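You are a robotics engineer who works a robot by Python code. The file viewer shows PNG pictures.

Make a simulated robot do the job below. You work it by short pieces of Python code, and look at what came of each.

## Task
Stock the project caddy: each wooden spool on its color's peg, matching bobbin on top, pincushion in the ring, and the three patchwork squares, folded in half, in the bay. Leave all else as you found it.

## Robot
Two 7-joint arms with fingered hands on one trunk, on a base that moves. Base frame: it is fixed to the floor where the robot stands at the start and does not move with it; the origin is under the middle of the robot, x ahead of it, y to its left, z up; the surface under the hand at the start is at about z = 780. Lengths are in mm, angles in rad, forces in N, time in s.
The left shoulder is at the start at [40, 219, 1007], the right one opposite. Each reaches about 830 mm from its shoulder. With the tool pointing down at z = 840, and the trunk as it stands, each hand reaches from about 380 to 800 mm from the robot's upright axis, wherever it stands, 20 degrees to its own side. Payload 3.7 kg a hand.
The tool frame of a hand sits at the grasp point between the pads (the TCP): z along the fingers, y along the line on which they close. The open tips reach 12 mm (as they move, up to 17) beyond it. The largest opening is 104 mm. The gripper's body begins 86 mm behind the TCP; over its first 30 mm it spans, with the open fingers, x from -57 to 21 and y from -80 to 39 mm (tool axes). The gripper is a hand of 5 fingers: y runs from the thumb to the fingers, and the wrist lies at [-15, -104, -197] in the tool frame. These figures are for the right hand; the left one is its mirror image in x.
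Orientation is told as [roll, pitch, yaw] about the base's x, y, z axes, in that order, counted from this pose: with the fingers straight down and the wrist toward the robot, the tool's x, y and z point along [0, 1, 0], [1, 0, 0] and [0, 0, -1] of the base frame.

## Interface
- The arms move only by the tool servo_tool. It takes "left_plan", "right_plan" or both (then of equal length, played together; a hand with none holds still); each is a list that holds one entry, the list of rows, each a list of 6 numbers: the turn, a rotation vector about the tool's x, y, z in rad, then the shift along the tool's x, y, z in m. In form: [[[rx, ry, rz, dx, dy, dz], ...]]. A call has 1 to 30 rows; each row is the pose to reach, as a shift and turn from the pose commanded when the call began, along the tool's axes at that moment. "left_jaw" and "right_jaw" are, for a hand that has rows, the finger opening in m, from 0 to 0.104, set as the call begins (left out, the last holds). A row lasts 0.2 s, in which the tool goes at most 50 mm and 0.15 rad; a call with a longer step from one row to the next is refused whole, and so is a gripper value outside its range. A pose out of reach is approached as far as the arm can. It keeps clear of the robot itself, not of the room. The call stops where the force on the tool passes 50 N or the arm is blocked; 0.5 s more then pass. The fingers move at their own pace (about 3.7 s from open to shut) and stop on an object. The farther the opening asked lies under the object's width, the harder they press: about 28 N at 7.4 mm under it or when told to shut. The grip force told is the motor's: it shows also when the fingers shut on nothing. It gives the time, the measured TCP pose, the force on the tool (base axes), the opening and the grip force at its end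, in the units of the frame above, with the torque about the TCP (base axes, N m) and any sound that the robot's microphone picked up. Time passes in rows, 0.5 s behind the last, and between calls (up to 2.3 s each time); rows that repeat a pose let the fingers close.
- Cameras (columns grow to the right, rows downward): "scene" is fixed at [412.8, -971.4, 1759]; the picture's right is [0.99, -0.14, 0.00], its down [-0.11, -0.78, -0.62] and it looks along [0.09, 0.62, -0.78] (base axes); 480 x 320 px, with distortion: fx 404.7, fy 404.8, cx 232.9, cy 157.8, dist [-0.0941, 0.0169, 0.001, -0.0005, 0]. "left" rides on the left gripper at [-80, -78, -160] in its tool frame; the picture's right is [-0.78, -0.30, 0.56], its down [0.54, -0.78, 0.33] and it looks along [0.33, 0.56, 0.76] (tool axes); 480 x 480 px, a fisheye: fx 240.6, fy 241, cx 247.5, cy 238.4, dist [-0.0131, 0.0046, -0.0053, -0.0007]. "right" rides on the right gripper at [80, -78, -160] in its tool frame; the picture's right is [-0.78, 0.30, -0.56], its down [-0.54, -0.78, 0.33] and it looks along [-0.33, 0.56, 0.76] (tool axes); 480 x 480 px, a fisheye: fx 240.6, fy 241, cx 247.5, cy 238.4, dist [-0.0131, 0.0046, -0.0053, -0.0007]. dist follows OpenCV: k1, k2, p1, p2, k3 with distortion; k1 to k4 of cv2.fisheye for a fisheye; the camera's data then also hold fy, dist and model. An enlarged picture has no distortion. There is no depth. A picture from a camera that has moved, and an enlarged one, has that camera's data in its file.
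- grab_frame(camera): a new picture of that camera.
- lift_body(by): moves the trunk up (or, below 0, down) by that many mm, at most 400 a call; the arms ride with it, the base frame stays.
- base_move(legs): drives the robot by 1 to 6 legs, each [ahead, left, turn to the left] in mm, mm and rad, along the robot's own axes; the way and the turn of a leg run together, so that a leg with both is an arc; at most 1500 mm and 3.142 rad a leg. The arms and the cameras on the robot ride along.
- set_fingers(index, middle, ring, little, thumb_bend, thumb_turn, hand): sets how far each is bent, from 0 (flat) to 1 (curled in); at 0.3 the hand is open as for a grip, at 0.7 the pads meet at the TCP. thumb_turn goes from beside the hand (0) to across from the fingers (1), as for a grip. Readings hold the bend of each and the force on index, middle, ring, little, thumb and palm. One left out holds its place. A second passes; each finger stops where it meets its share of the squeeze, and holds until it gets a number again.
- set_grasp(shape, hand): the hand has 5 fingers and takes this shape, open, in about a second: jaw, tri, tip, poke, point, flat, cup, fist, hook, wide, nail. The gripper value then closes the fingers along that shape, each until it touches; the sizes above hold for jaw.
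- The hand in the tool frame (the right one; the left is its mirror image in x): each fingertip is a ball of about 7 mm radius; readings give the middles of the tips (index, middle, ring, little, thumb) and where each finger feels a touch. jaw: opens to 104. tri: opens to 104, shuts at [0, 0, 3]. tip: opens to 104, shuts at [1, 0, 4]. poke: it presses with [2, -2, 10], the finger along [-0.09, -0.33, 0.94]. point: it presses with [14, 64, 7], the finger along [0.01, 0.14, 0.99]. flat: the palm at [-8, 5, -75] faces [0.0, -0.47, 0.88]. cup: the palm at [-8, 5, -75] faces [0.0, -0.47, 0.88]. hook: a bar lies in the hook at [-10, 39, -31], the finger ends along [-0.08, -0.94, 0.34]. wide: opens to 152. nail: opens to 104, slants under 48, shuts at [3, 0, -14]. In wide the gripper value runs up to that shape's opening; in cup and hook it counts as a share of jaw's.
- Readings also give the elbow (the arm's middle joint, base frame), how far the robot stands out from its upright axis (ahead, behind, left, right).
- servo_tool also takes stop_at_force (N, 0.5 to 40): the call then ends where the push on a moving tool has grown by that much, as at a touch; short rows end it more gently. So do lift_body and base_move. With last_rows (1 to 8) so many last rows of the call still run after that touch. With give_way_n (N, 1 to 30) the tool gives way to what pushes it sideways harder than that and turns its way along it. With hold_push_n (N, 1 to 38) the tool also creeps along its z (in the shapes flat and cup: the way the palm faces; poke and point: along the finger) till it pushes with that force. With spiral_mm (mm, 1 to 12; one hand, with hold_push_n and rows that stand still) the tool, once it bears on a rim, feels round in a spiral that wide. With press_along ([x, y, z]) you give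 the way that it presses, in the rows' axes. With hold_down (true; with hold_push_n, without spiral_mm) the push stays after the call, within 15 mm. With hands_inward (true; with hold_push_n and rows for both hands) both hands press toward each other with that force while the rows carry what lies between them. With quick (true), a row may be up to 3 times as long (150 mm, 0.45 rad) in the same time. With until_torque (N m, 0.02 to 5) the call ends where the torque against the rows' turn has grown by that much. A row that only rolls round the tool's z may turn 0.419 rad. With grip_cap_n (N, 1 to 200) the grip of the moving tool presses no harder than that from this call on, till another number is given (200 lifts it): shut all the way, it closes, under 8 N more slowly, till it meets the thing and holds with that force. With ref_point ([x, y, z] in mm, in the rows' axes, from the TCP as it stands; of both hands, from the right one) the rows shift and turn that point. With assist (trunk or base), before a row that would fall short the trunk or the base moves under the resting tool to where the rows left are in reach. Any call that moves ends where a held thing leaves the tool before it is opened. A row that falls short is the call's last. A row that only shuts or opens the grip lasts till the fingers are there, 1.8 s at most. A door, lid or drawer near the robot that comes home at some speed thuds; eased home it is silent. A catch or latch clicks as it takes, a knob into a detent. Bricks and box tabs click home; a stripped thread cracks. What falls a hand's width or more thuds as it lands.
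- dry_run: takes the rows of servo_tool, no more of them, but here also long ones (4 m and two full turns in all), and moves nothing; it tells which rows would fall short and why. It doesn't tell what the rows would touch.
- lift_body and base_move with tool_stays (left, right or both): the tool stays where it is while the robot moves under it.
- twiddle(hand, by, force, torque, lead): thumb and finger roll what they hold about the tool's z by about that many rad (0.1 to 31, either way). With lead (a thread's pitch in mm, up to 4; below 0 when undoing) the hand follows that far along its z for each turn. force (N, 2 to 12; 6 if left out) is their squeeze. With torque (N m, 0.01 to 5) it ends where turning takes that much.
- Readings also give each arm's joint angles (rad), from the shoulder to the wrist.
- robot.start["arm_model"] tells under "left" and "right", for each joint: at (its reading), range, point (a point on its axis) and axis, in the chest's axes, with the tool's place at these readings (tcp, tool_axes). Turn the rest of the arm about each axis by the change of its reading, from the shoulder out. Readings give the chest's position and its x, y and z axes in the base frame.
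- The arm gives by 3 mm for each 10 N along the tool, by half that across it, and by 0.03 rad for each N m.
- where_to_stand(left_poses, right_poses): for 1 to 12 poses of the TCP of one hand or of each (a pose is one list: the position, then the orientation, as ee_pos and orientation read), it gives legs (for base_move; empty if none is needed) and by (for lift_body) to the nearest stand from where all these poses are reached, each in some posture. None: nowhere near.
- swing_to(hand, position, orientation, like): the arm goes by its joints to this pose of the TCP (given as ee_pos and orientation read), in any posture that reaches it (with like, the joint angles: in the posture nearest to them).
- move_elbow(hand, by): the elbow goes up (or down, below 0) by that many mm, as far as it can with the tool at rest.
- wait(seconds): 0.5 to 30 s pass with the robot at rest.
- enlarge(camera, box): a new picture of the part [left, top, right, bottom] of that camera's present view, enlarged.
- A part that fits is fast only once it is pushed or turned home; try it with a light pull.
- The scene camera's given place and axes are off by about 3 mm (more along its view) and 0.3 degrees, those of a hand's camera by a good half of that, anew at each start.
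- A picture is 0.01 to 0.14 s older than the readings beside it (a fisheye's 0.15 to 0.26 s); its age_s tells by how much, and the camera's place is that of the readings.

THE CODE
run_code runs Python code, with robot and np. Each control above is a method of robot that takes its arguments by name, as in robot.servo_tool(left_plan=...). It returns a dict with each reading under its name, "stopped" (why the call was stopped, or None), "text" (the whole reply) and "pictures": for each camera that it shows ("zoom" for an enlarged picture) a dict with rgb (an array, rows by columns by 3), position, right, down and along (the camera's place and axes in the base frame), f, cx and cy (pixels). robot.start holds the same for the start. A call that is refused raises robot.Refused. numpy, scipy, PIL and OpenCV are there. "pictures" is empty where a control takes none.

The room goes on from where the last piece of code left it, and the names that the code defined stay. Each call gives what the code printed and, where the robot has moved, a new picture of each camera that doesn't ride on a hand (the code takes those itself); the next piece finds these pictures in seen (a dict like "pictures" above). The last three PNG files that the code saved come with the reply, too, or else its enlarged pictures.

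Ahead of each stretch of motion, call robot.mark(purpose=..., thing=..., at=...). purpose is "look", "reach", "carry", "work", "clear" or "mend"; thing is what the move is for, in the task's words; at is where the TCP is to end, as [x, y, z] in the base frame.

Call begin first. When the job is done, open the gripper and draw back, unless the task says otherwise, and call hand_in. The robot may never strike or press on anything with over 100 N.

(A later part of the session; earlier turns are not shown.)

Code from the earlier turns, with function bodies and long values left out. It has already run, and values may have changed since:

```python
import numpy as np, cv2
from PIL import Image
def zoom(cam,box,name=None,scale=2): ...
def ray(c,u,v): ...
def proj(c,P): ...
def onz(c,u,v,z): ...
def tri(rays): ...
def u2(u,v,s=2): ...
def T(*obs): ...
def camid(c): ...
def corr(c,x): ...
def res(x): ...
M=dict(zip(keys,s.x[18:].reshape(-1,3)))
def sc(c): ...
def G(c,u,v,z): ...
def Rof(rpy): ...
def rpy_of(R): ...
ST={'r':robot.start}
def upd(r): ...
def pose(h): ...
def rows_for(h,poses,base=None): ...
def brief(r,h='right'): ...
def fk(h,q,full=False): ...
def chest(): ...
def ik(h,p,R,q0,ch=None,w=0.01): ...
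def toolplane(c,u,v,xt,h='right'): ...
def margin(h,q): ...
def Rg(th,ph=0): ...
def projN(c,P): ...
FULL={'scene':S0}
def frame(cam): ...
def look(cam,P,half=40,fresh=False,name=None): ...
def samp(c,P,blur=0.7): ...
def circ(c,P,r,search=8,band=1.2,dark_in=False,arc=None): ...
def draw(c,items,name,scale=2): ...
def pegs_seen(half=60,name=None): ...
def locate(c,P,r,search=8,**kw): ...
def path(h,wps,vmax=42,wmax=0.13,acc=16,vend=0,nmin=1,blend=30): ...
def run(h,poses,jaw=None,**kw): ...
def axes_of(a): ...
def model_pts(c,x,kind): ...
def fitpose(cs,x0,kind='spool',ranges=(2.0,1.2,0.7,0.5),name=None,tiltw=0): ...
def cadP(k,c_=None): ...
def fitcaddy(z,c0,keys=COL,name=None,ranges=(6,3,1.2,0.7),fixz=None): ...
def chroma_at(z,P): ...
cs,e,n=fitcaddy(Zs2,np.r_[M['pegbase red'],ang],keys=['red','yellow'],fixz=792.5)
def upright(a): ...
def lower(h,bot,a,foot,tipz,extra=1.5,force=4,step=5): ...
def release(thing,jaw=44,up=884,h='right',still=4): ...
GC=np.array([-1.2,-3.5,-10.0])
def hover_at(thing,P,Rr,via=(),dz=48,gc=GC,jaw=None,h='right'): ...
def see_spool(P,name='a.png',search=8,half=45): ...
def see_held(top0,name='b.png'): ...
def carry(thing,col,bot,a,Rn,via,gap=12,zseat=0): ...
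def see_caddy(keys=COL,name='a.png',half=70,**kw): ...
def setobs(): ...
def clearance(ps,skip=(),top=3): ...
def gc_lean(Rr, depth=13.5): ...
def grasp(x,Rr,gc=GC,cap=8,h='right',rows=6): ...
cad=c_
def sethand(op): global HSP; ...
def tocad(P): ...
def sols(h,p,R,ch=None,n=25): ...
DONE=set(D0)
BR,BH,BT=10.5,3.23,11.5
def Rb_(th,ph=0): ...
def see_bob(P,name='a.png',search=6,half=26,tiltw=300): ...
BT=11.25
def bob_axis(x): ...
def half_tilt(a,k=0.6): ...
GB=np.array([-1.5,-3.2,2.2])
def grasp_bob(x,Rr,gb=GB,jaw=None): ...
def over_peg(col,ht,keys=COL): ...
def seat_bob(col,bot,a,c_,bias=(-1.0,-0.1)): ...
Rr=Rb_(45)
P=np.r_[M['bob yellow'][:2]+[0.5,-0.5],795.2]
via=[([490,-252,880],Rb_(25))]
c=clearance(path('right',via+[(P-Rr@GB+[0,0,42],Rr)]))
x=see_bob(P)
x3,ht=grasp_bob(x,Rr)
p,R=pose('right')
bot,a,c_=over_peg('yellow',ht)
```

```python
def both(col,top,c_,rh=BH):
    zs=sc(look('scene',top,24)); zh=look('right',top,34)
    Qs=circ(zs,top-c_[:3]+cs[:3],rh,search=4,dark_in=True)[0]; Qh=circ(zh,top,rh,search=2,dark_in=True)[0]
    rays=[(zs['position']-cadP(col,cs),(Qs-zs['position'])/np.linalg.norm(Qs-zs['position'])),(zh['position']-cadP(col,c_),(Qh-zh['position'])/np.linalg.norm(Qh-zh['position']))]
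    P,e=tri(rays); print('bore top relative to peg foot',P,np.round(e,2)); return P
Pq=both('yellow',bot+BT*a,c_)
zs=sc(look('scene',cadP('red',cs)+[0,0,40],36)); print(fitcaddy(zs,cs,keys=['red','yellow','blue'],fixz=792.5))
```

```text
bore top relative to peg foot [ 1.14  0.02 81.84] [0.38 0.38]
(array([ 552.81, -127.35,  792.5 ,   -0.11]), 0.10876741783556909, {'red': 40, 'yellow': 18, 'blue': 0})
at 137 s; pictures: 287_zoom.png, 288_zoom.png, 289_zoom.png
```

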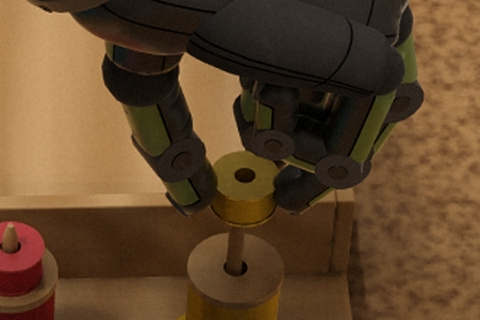

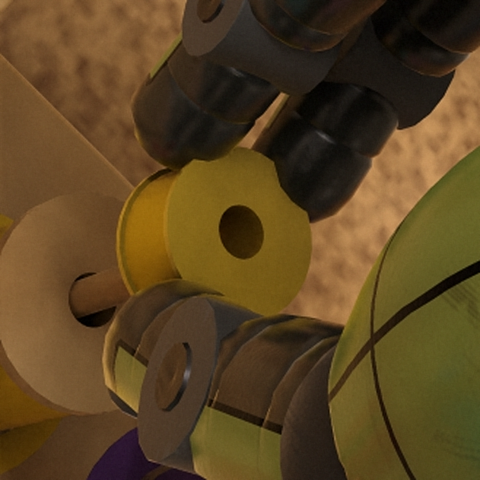

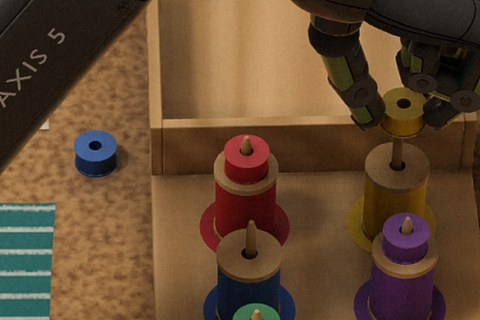

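```python
seat_bob('yellow',bot,a,c_,bias=(-0.7,0))
DONE.add('bob yellow'); setobs()
M['bob blue']=np.array([489.0,-64.8,795.])
for th,ph in((90,12),(95,12),(100,12),(110,12),(95,15),(105,15),(115,15),(95,18),(105,18)):
    Rr=Rg(th,ph); g=M['bob blue']-Rr@np.array([GC[0],GC[1],3.5])+[0,0,-1.0]
    print(th,ph,g[2].round(1),clearance([(g+[0,0,d],Rr) for d in(0,10,20,30)],skip=['bob blue'],top=4))
```

```text
t 139.6 stopped None
right {'ee_pos': [624.8, -134.3, 850.5], 'orientation': [-0.012, -0.023, 0.155], 'contact_force': [0.1, 0.4, 0.7], 'gripper_width': 10.4, 'finger_force': 4.7, 'finger forces': [1.8, 3.7, 0.1, 0.0, 6.0, 0.1]}
   > right_touch: [[6.5, 5.7, 4.0], [-6.8, 9.0, 4.6], -, -, [1.7, -10.4, 2.6]]
bottom above foot [ 0.07 -0.56  0.92]
90 12 797.2 [(0.0, 'table', 'idx tip'), (1.5, 'bay3', 'ring PIP'), (14.0, 'bay0', 'lit DIP'), (45.4, 'sp red', 'lit DIP')]
95 12 797.2 [(0.0, 'table', 'idx tip'), (3.2, 'bay3', 'ring PIP'), (15.0, 'bay0', 'ring DIP'), (47.4, 'sp red', 'lit DIP')]
100 12 797.2 [(0.0, 'table', 'idx tip'), (4.1, 'bay3', 'lit PIP'), (14.6, 'bay0', 'th tip'), (45.4, 'sp red', 'th IP')]
110 12 797.2 [(0.0, 'table', 'idx tip'), (4.4, 'bay3', 'lit PIP'), (10.8, 'bay0', 'th tip'), (39.7, 'sp red', 'th IP')]
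95 15 797.1 [(-0.4, 'table', 'idx tip'), (5.5, 'bay3', 'ring PIP'), (16.6, 'bay0', 'th tip'), (49.1, 'sp red', 'lit DIP')]
105 15 797.1 [(-0.4, 'table', 'idx tip'), (6.0, 'bay3', 'lit PIP'), (12.7, 'bay0', 'th tip'), (43.5, 'sp red', 'th IP')]
115 15 797.1 [(-0.4, 'table', 'idx tip'), (7.5, 'bay3', 'lit PIP'), (9.0, 'bay0', 'th tip'), (37.9, 'sp red', 'th IP')]
95 18 797.0 [(-0.9, 'table', 'idx tip'), (7.2, 'bay3', 'lit PIP'), (16.6, 'bay0', 'th tip'), (50.7, 'sp red', 'th IP')]
105 18 797.0 [(-0.9, 'table', 'idx tip'), (8.0, 'bay3', 'lit PIP'), (12.8, 'bay0', 'th tip'), (44.5, 'sp red', 'th IP')]
at 140 s; pictures: scene, c.png, a.png
```

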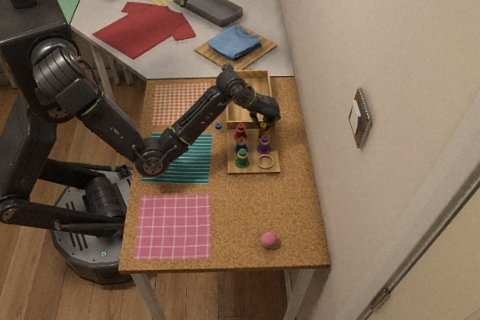

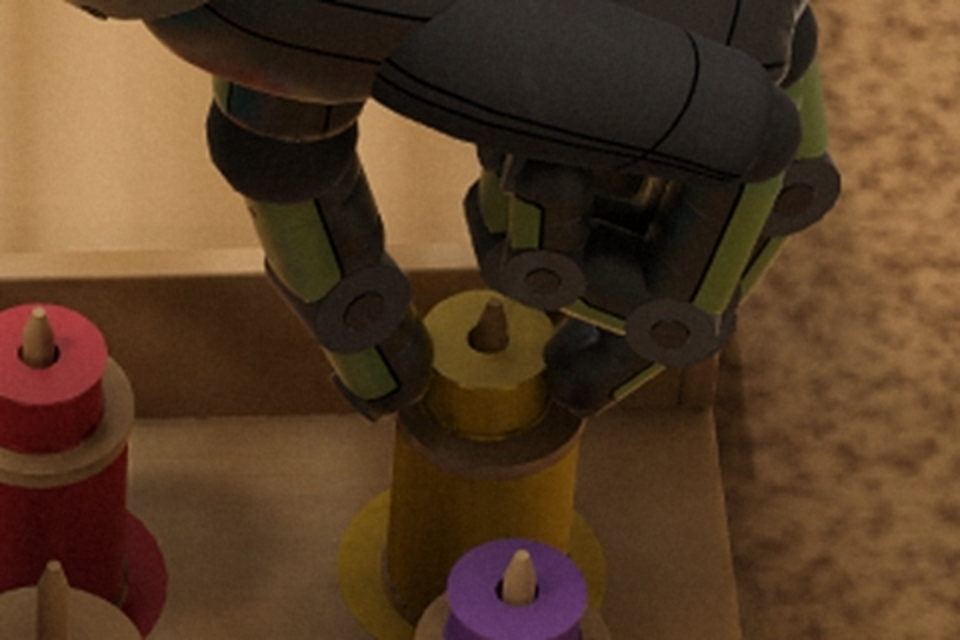

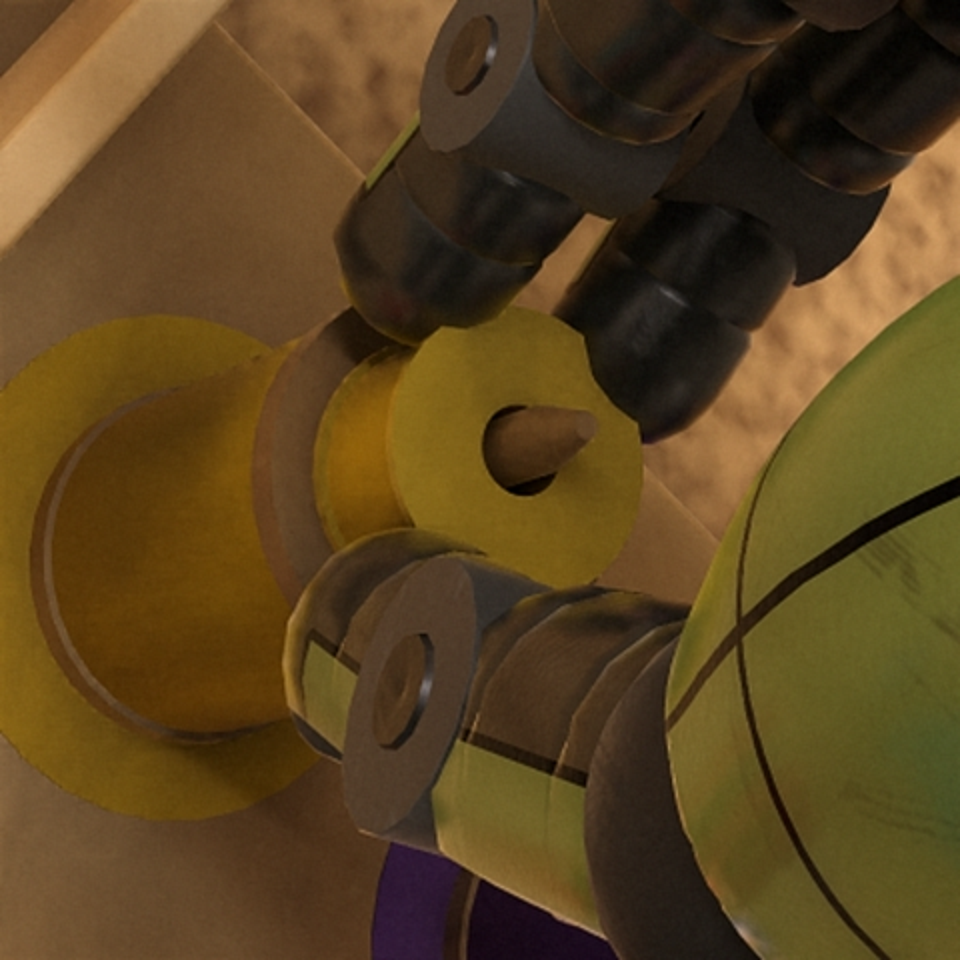

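```python
release('yellow bobbin',jaw=34,still=4,up=890)
robot.mark(purpose='reach',thing='blue bobbin',at=[489,-62,797])
r=upd(robot.set_grasp(shape='tip',hand='right')); print(r['right_fingertips'],r['right_bend'])
Rr=Rb_(100,15); P=np.array([489.0,-64.8,795.2])
GT=np.array([-0.8,-3.0,3.3])+Rr.T@np.array([0,0,0.3])
via=[([545,-92,896],Rb_(65,10))]
r=hover_at('blue bobbin',P,Rr,via=via,gc=GT,dz=55,jaw=32)
x=see_bob(P); print(r['right_fingertips'])
Zk=look('scene',P+[0,0,60],45,fresh=True,name='b.png')
Image.fromarray(FULL['right']['rgb']).resize((960,960),Image.BICUBIC).save('c.png')
```

```text
t 142.3 stopped None
right {'ee_pos': [624.3, -134.4, 889.0], 'orientation': [-0.012, -0.023, 0.155], 'contact_force': [0.2, 0.5, -0.4], 'gripper_width': 31.9, 'finger_force': 0.1, 'finger forces': [0.0, 0.0, 0.1, 0.1, 0.0, 0.1]}
[[2.1, 57.4, 3.2], [-8.7, -3.5, -44.0], [-25.3, -7.6, -55.0], [-35.7, -7.7, -61.7], [-0.7, -59.1, 2.1]] [0.31, 0.91, 0.95, 0.96, 0.33, 0.97]
t 146.6 stopped None
right {'ee_pos': [487.1, -62.2, 851.8], 'orientation': [-0.265, -0.025, 1.644], 'contact_force': [0.0, 0.7, -0.4], 'gripper_width': 32.2, 'finger_force': 0.2, 'finger forces': [0.0, 0.1, 0.0, 0.0, 0.1, 0.1]}
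[251.2, -328.1, 904.1]
bobbin top [490.28 -67.68 794.23] tilt [-0.18 -0.03] fit 0.17
[[-0.3, 23.4, 3.9], [-8.1, -3.8, -48.6], [-25.3, -7.6, -55.0], [-36.8, -7.8, -62.6], [-0.1, -24.0, 3.2]]
at 147 s; pictures: scene, a.png, b.png, c.png
```

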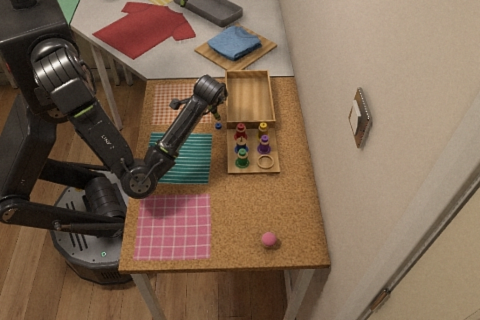

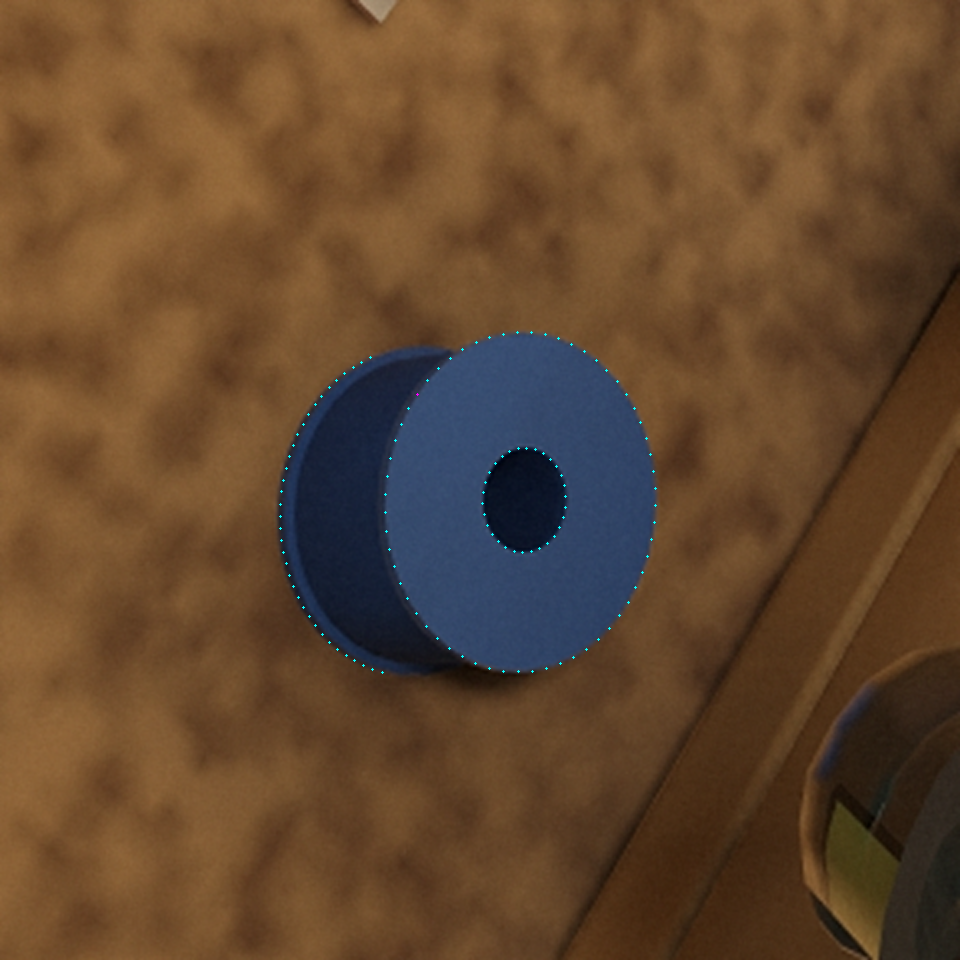

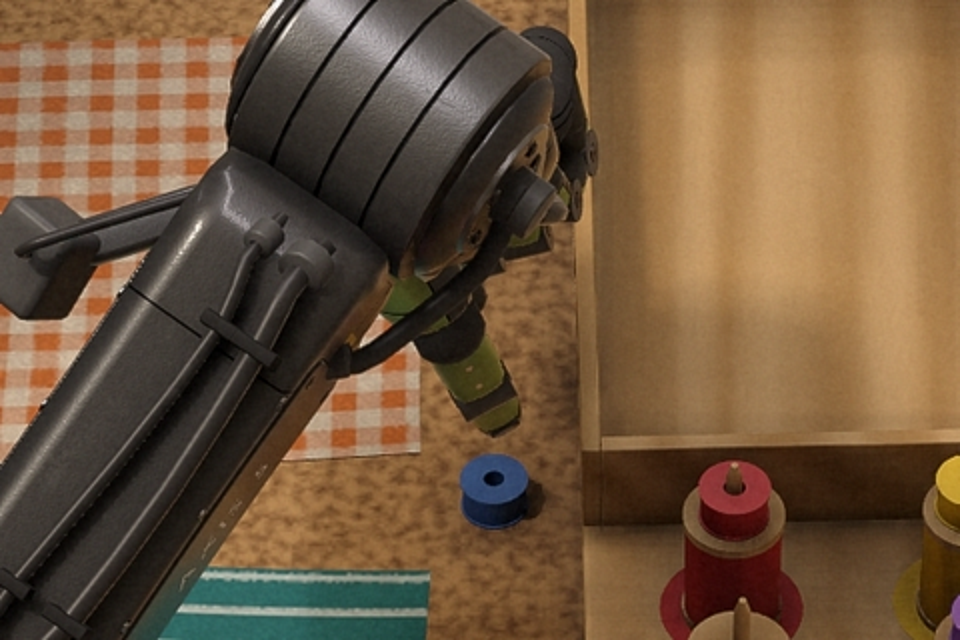

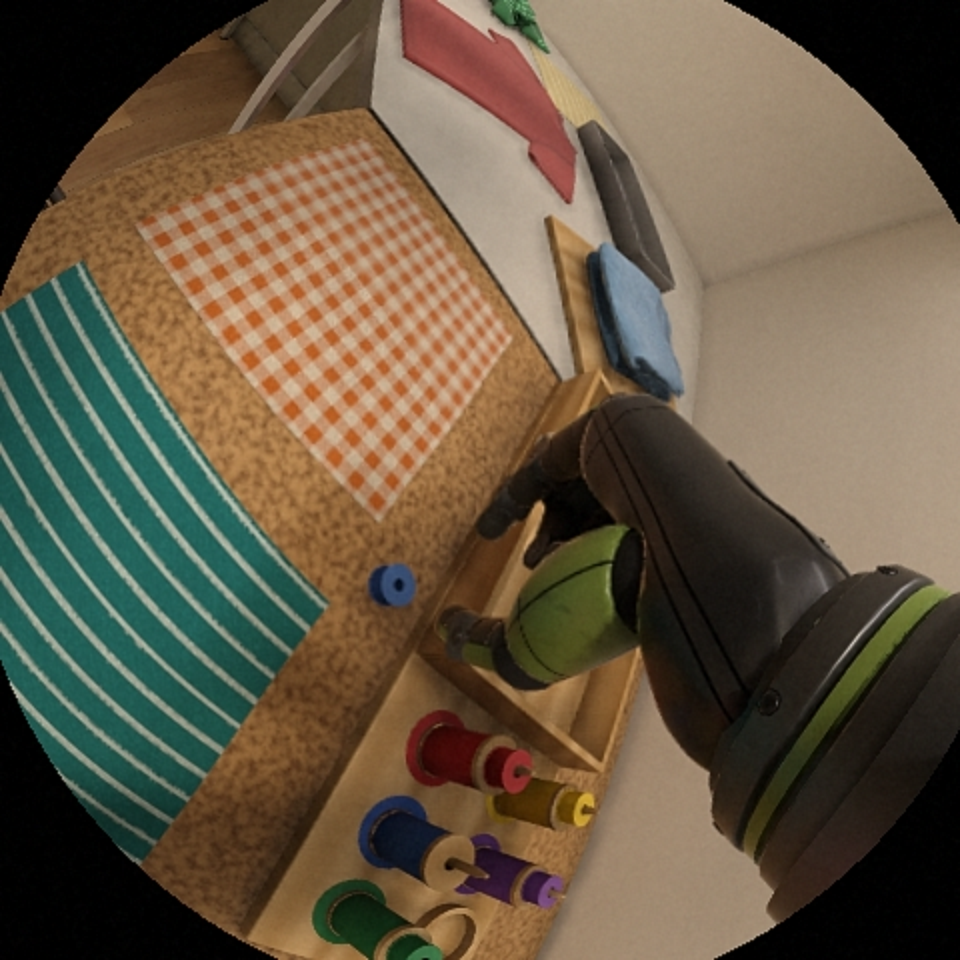

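```python
z=look('right',cadP((10,-45)),75); c2,e,n=fitcaddy(z,cad+[1,-3,0,0],keys=['red','blue','green']); print(c2,e,n)
GT=np.array([-1.3,-2.8,3.3])
g=x[:3]-Rr@GT; p,R=pose('right'); print(g,clearance([(g+[0,0,d],Rr) for d in(0,10,20,30)],skip=['bob blue'],top=3))
ds=list(np.linspace(p[2]-g[2]-4,8,8))+[4.5,2.5,1.2,0,-1,-2]
r=run('right',[(g+[0,0,d],Rr) for d in ds],stop_at_force=2.0); print(r['right_fingertips'])
x2=see_bob(x[:3],half=34,search=3); p,R=pose('right'); print(R.T@(x2[:3]-p))
Zk=look('scene',P+[0,0,20],30,fresh=True,name='b.png')
```

```text
[ 555.3  -130.01  793.27   -0.11] 0.12919858283524732 {'red': 40, 'blue': 0, 'green': 8}
[487.97 -65.12 797.15] [(0.2, 'table', 'idx tip'), (6.2, 'bay3', 'lit PIP'), (13.5, 'bay0', 'ring DIP')]
t 149.9 stopped None
right {'ee_pos': [487.9, -64.9, 796.3], 'orientation': [-0.263, -0.026, 1.651], 'contact_force': [-0.2, 0.4, 0.0], 'gripper_width': 32.2, 'finger_force': 0.1, 'finger forces': [0.1, 0.0, 0.1, 0.0, 0.5, 0.0]}
   > right_touch: [-, -, -, -, [4.1, -27.6, 12.0]]
[[-0.3, 23.4, 3.9], [-8.1, -3.8, -48.6], [-25.3, -7.6, -55.0], [-36.8, -7.8, -62.6], [-0.1, -24.0, 3.2]]
bobbin top [490.23 -68.02 794.58] tilt [0.05 0.  ] fit 0.34
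[-1.57 -3.34  2.11]
at 150 s; pictures: scene, a.png, b.png
```

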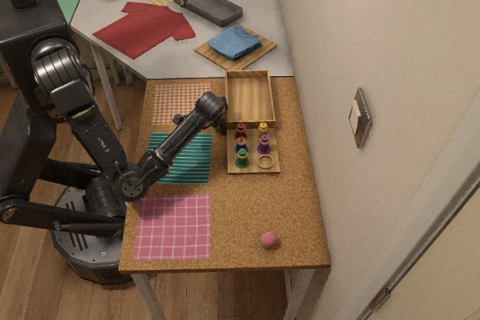

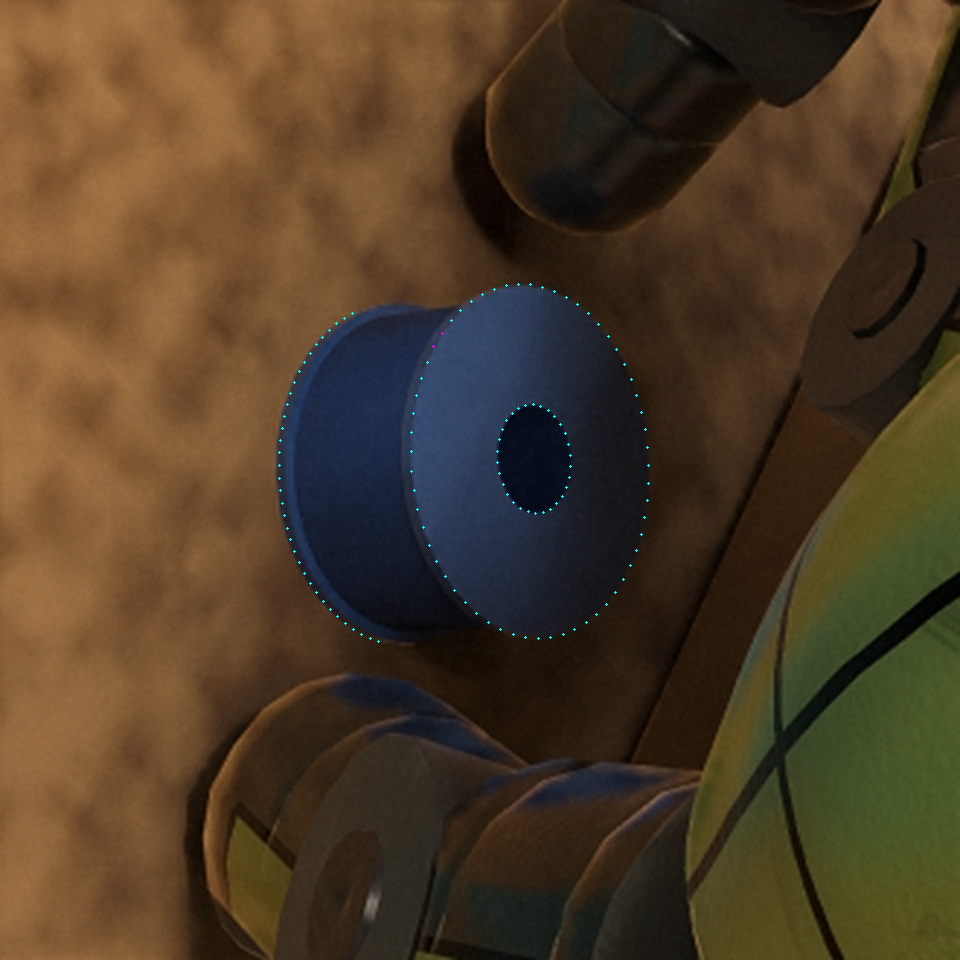

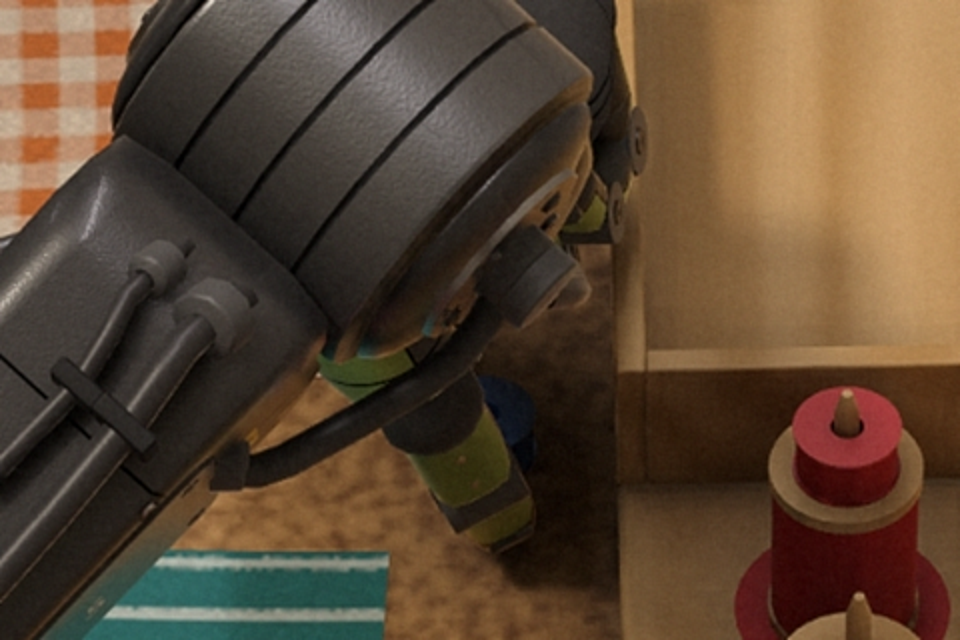

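```python
p,R=pose('right')
r=run('right',[(p,R)]*6,jaw=0,grip_cap_n=4); print(r['right_fingertips'])
x3=see_bob(x2[:3],half=34,search=4,tiltw=0); p,R=pose('right'); ht=R.T@(x3[:3]-p); print(ht)
```

```text
t 152.3 stopped None
right {'ee_pos': [488.0, -65.5, 796.2], 'orientation': [-0.263, -0.026, 1.651], 'contact_force': [0.0, -0.1, 2.3], 'gripper_width': 13.7, 'finger_force': 3.8, 'finger forces': [3.7, 0.0, 0.0, 0.1, 6.1, 0.0]}
   > right_touch: [[-0.6, 7.9, 5.4], -, -, -, [-0.2, -15.2, 6.1]]
[[0.7, 13.1, 4.4], [-7.2, -3.0, -53.9], [-24.4, -5.1, -62.1], [-36.5, -8.0, -66.7], [0.1, -16.6, 2.9]]
bobbin top [490.22 -70.75 796.01] tilt [0.08 0.63] fit 0.35
[-1.72 -5.41  0.52]
at 152 s; pictures: scene, a.png
```

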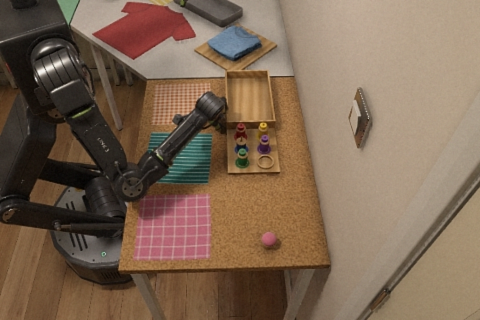

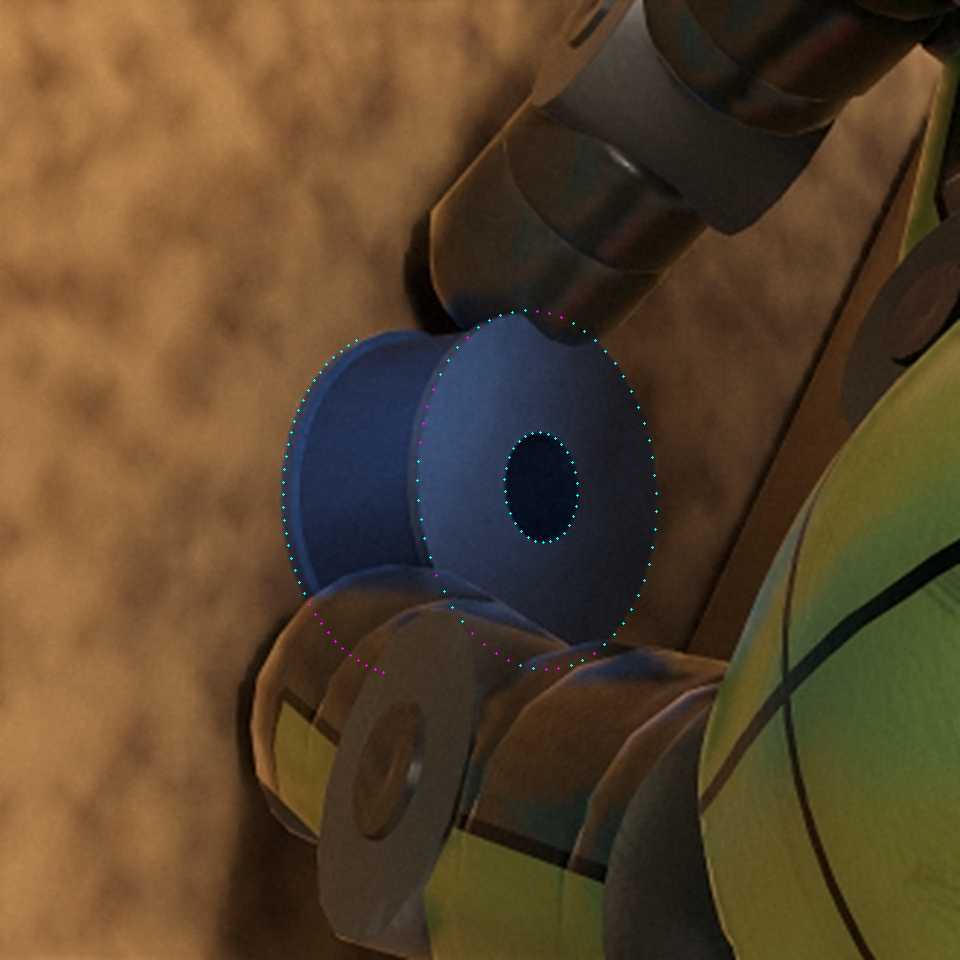

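```python
carry('blue bobbin','blue',x3[:3]-[0,0,BT+0.7],np.array([0,0,1.]),Rb_(24,15),[(p+[-2,0,68],Rr),([508,-125,890],Rb_(66,15))],gap=11,zseat=41.5)
bot,a,c_=over_peg('blue',ht)
```

```text
t 155.6 stopped None
right {'ee_pos': [552.4, -176.8, 878.2], 'orientation': [-0.262, -0.023, 0.321], 'contact_force': [0.0, 0.5, -0.4], 'gripper_width': 12.9, 'finger_force': 2.1, 'finger forces': [3.3, 0.1, 0.0, 0.0, 3.4, 0.1]}
   > right_touch: [[-1.1, 8.8, 4.6], -, -, -, [-1.2, -11.7, 4.5]]
[245.0, -304.1, 889.0]
bobbin top [ 550.36 -181.84  875.38] tilt [-1.84  2.17] fit 0.47
in hand [-3.29 -3.59  3.72]
caddy [ 553.24 -128.26  794.87] -6.18 0.1 {'red': 53, 'blue': 53, 'green': 37, 'yellow': 33, 'purple': 52}
tip - bottom [-3.08  2.3  -7.28]
at 156 s; pictures: scene, b.png, a.png, c.png
```

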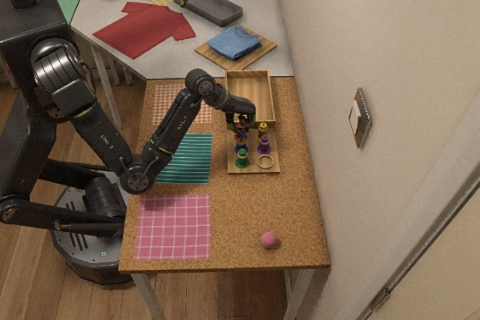

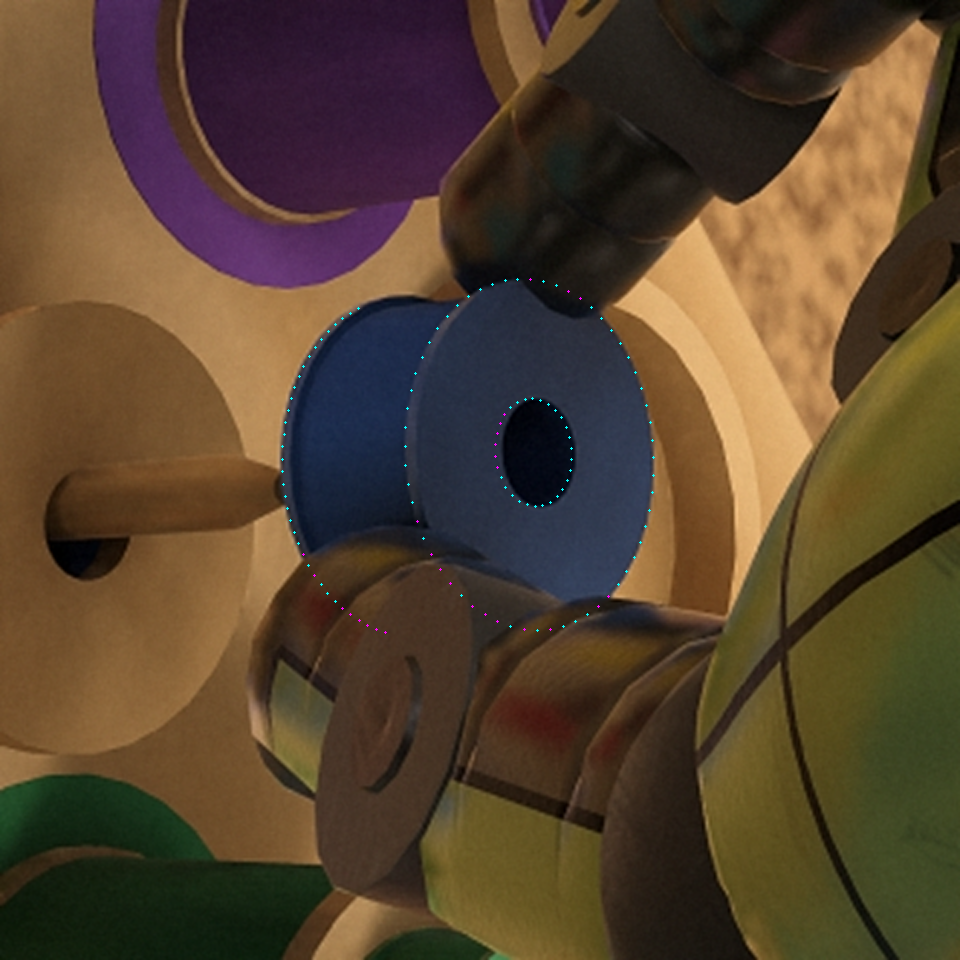

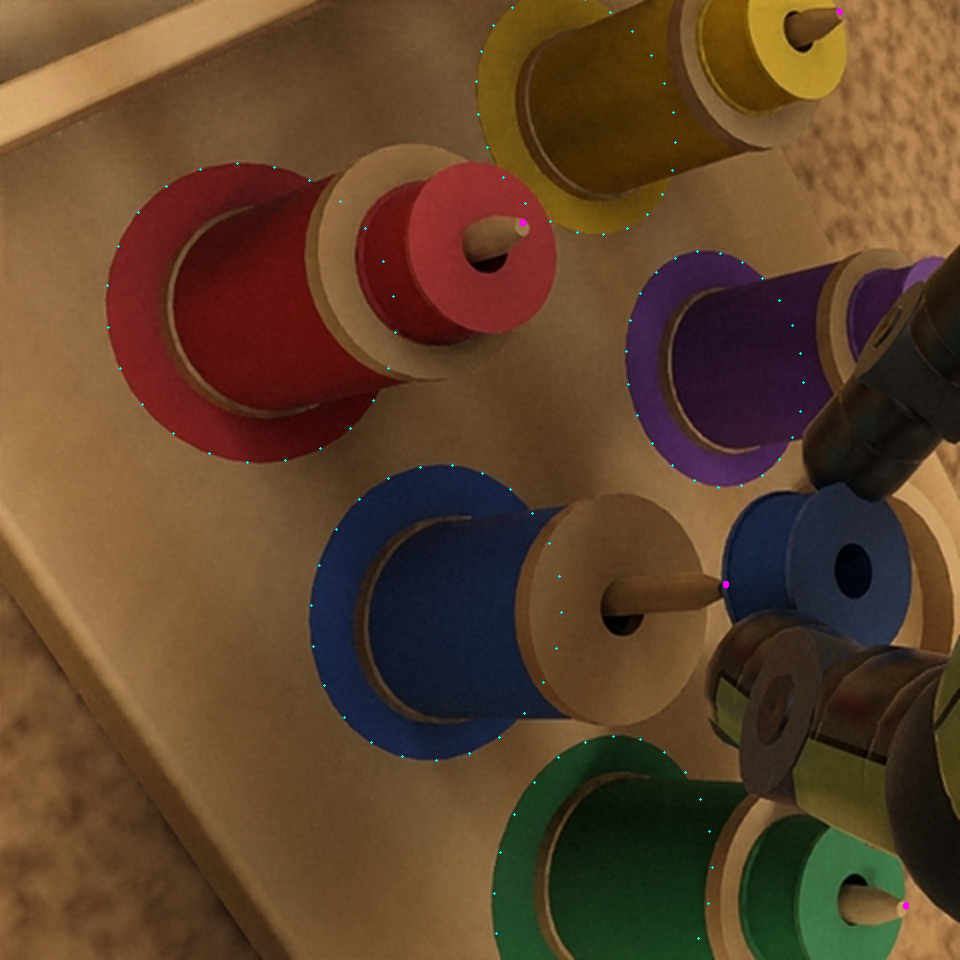

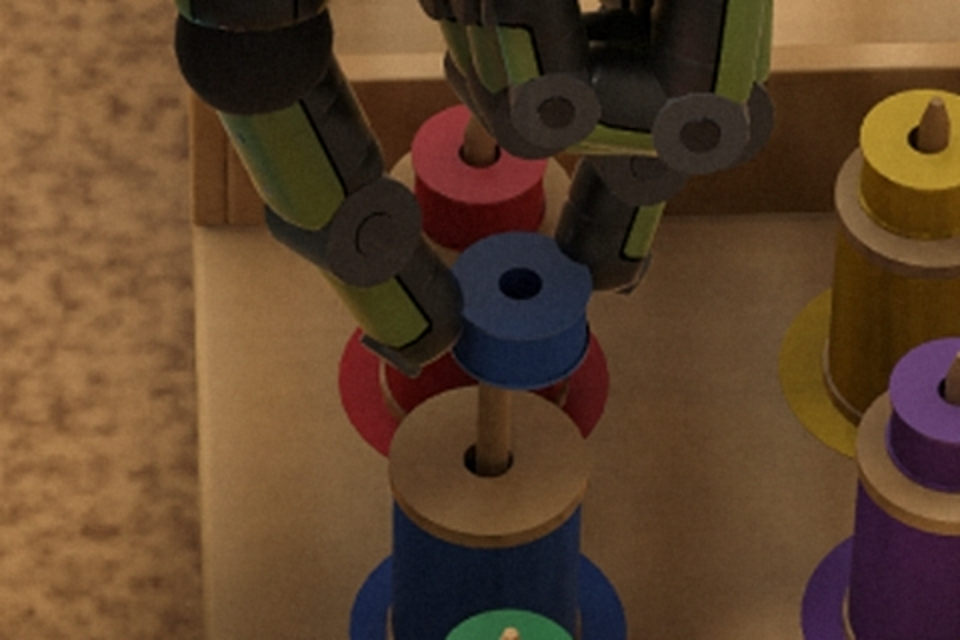

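```python
Pq=both('blue',bot+BT*a,c_)
z=look('right',bot+BT*a-[0,0,4],34); top=cadP('blue',c_)+Pq
x5,e=fitpose([z],np.r_[top,0,0],kind='bob',name='b.png',ranges=(0.5,0.35,0.3),tiltw=0); print(x5[:3]-cadP('blue',c_),np.degrees(x5[3:]),e)
```

```text
bore top relative to peg foot [ 3.23 -1.92 81.02] [0.51 0.51]
[ 4.51 -3.4  78.76] [-0.79  0.61] 0.15414048955191945
at 156 s; pictures: b.png
```

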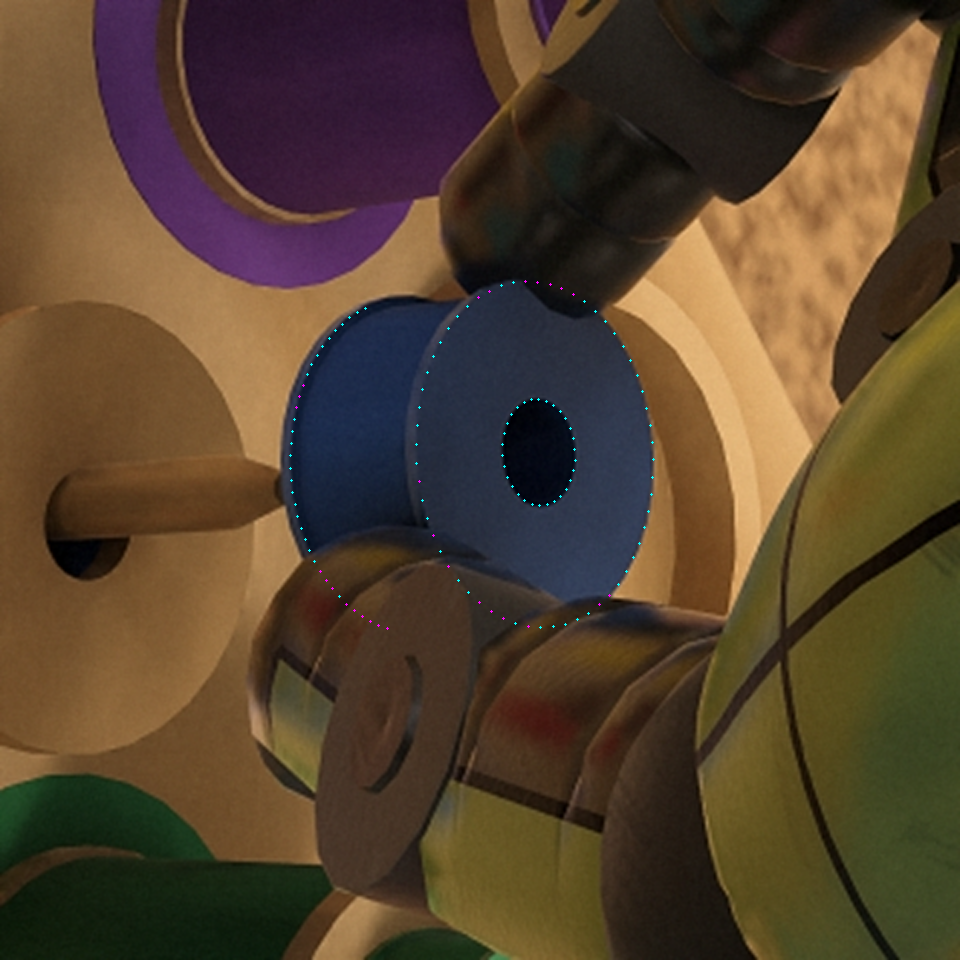

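```python
bot=cadP('blue',c_)+Pq+[0.1,-0.1,-BT]
seat_bob('blue',bot,np.array([0,0,1.]),c_,bias=(-0.4,0))
```

```text
t 157.8 stopped None
right {'ee_pos': [548.5, -174.2, 850.5], 'orientation': [-0.262, -0.023, 0.321], 'contact_force': [0.6, 0.1, -0.1], 'gripper_width': 12.9, 'finger_force': 2.8, 'finger forces': [3.1, 0.1, 0.0, 0.1, 2.9, 0.0]}
   > right_touch: [[-1.2, 9.2, 5.4], -, -, -, [-2.3, -11.2, 4.0]]
bottom above foot [-0.17  0.58  0.57]
at 158 s; pictures: scene, c.png, a.png
```

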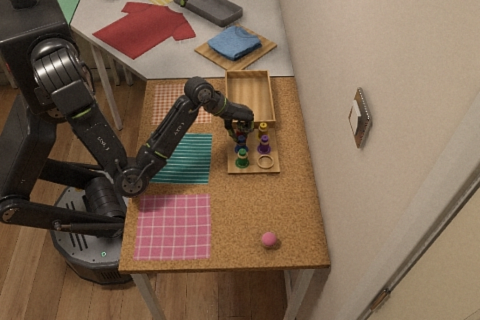

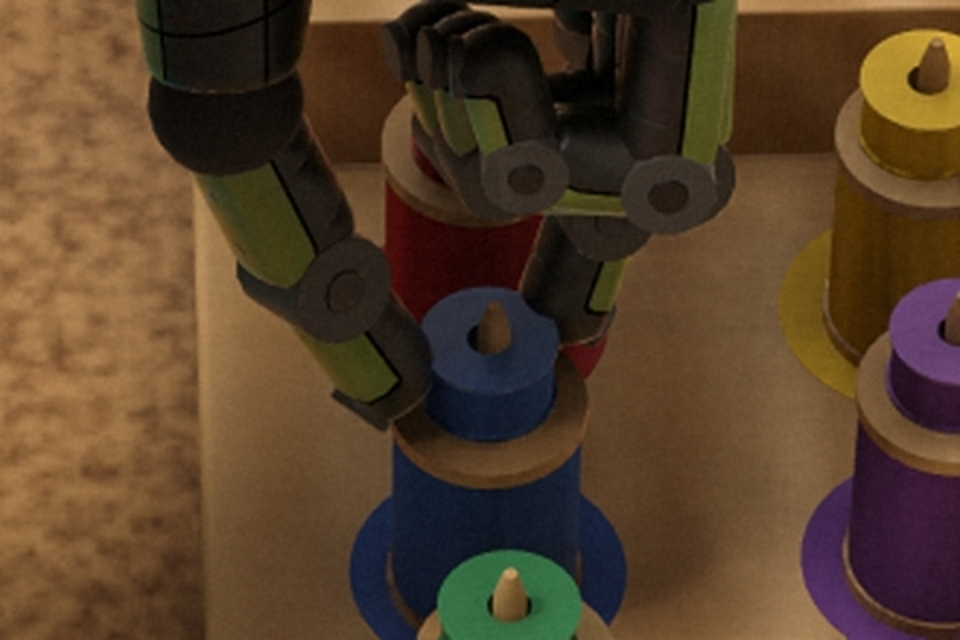

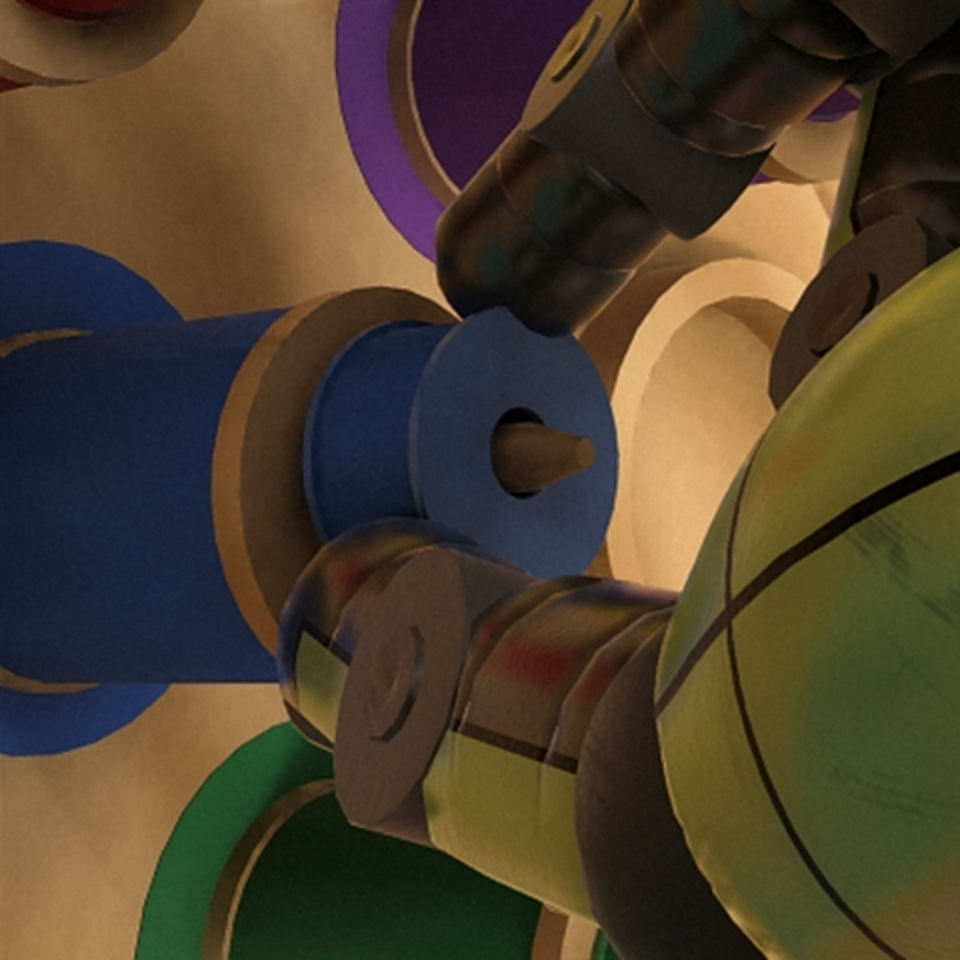

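```python
release('blue bobbin',jaw=32,still=4,up=890); DONE.add('bob blue'); setobs()
Pc=np.array([575.5,-499.5,803.])
robot.mark(purpose='reach',thing='pincushion',at=[577,-497,806])
r=upd(robot.set_grasp(shape='tri',hand='right'))
Rr=Rb_(15)
r=hover_at('pincushion',Pc,Rr,via=[([562,-340,895],Rb_(19,5))],gc=np.array([-1.2,-3.5,3.0]),dz=58,jaw=54)
zp=look('right',Pc,45,fresh=True,name='a.png')
Zs=look('scene',cadP((35,-50))+[0,0,30],45,fresh=True,name='b.png')
Zp=look('scene',Pc,24,name='c.png')
```

```text
t 160.4 stopped None
right {'ee_pos': [548.6, -174.4, 889.9], 'orientation': [-0.26, -0.023, 0.312], 'contact_force': [0.0, 0.3, -0.4], 'gripper_width': 31.1, 'finger_force': 0.1, 'finger forces': [0.0, 0.0, 0.1, 0.0, 0.0, 0.0]}
t 164.3 stopped None
right {'ee_pos': [580.5, -498.0, 866.3], 'orientation': [-0.005, -0.028, 0.162], 'contact_force': [0.1, 0.4, -0.4], 'gripper_width': 53.5, 'finger_force': 0.0, 'finger forces': [0.1, 0.1, 0.0, 0.1, 0.0, 0.0]}
[232.9, -401.9, 949.2]
at 164 s; pictures: scene, a.png, b.png, c.png
```

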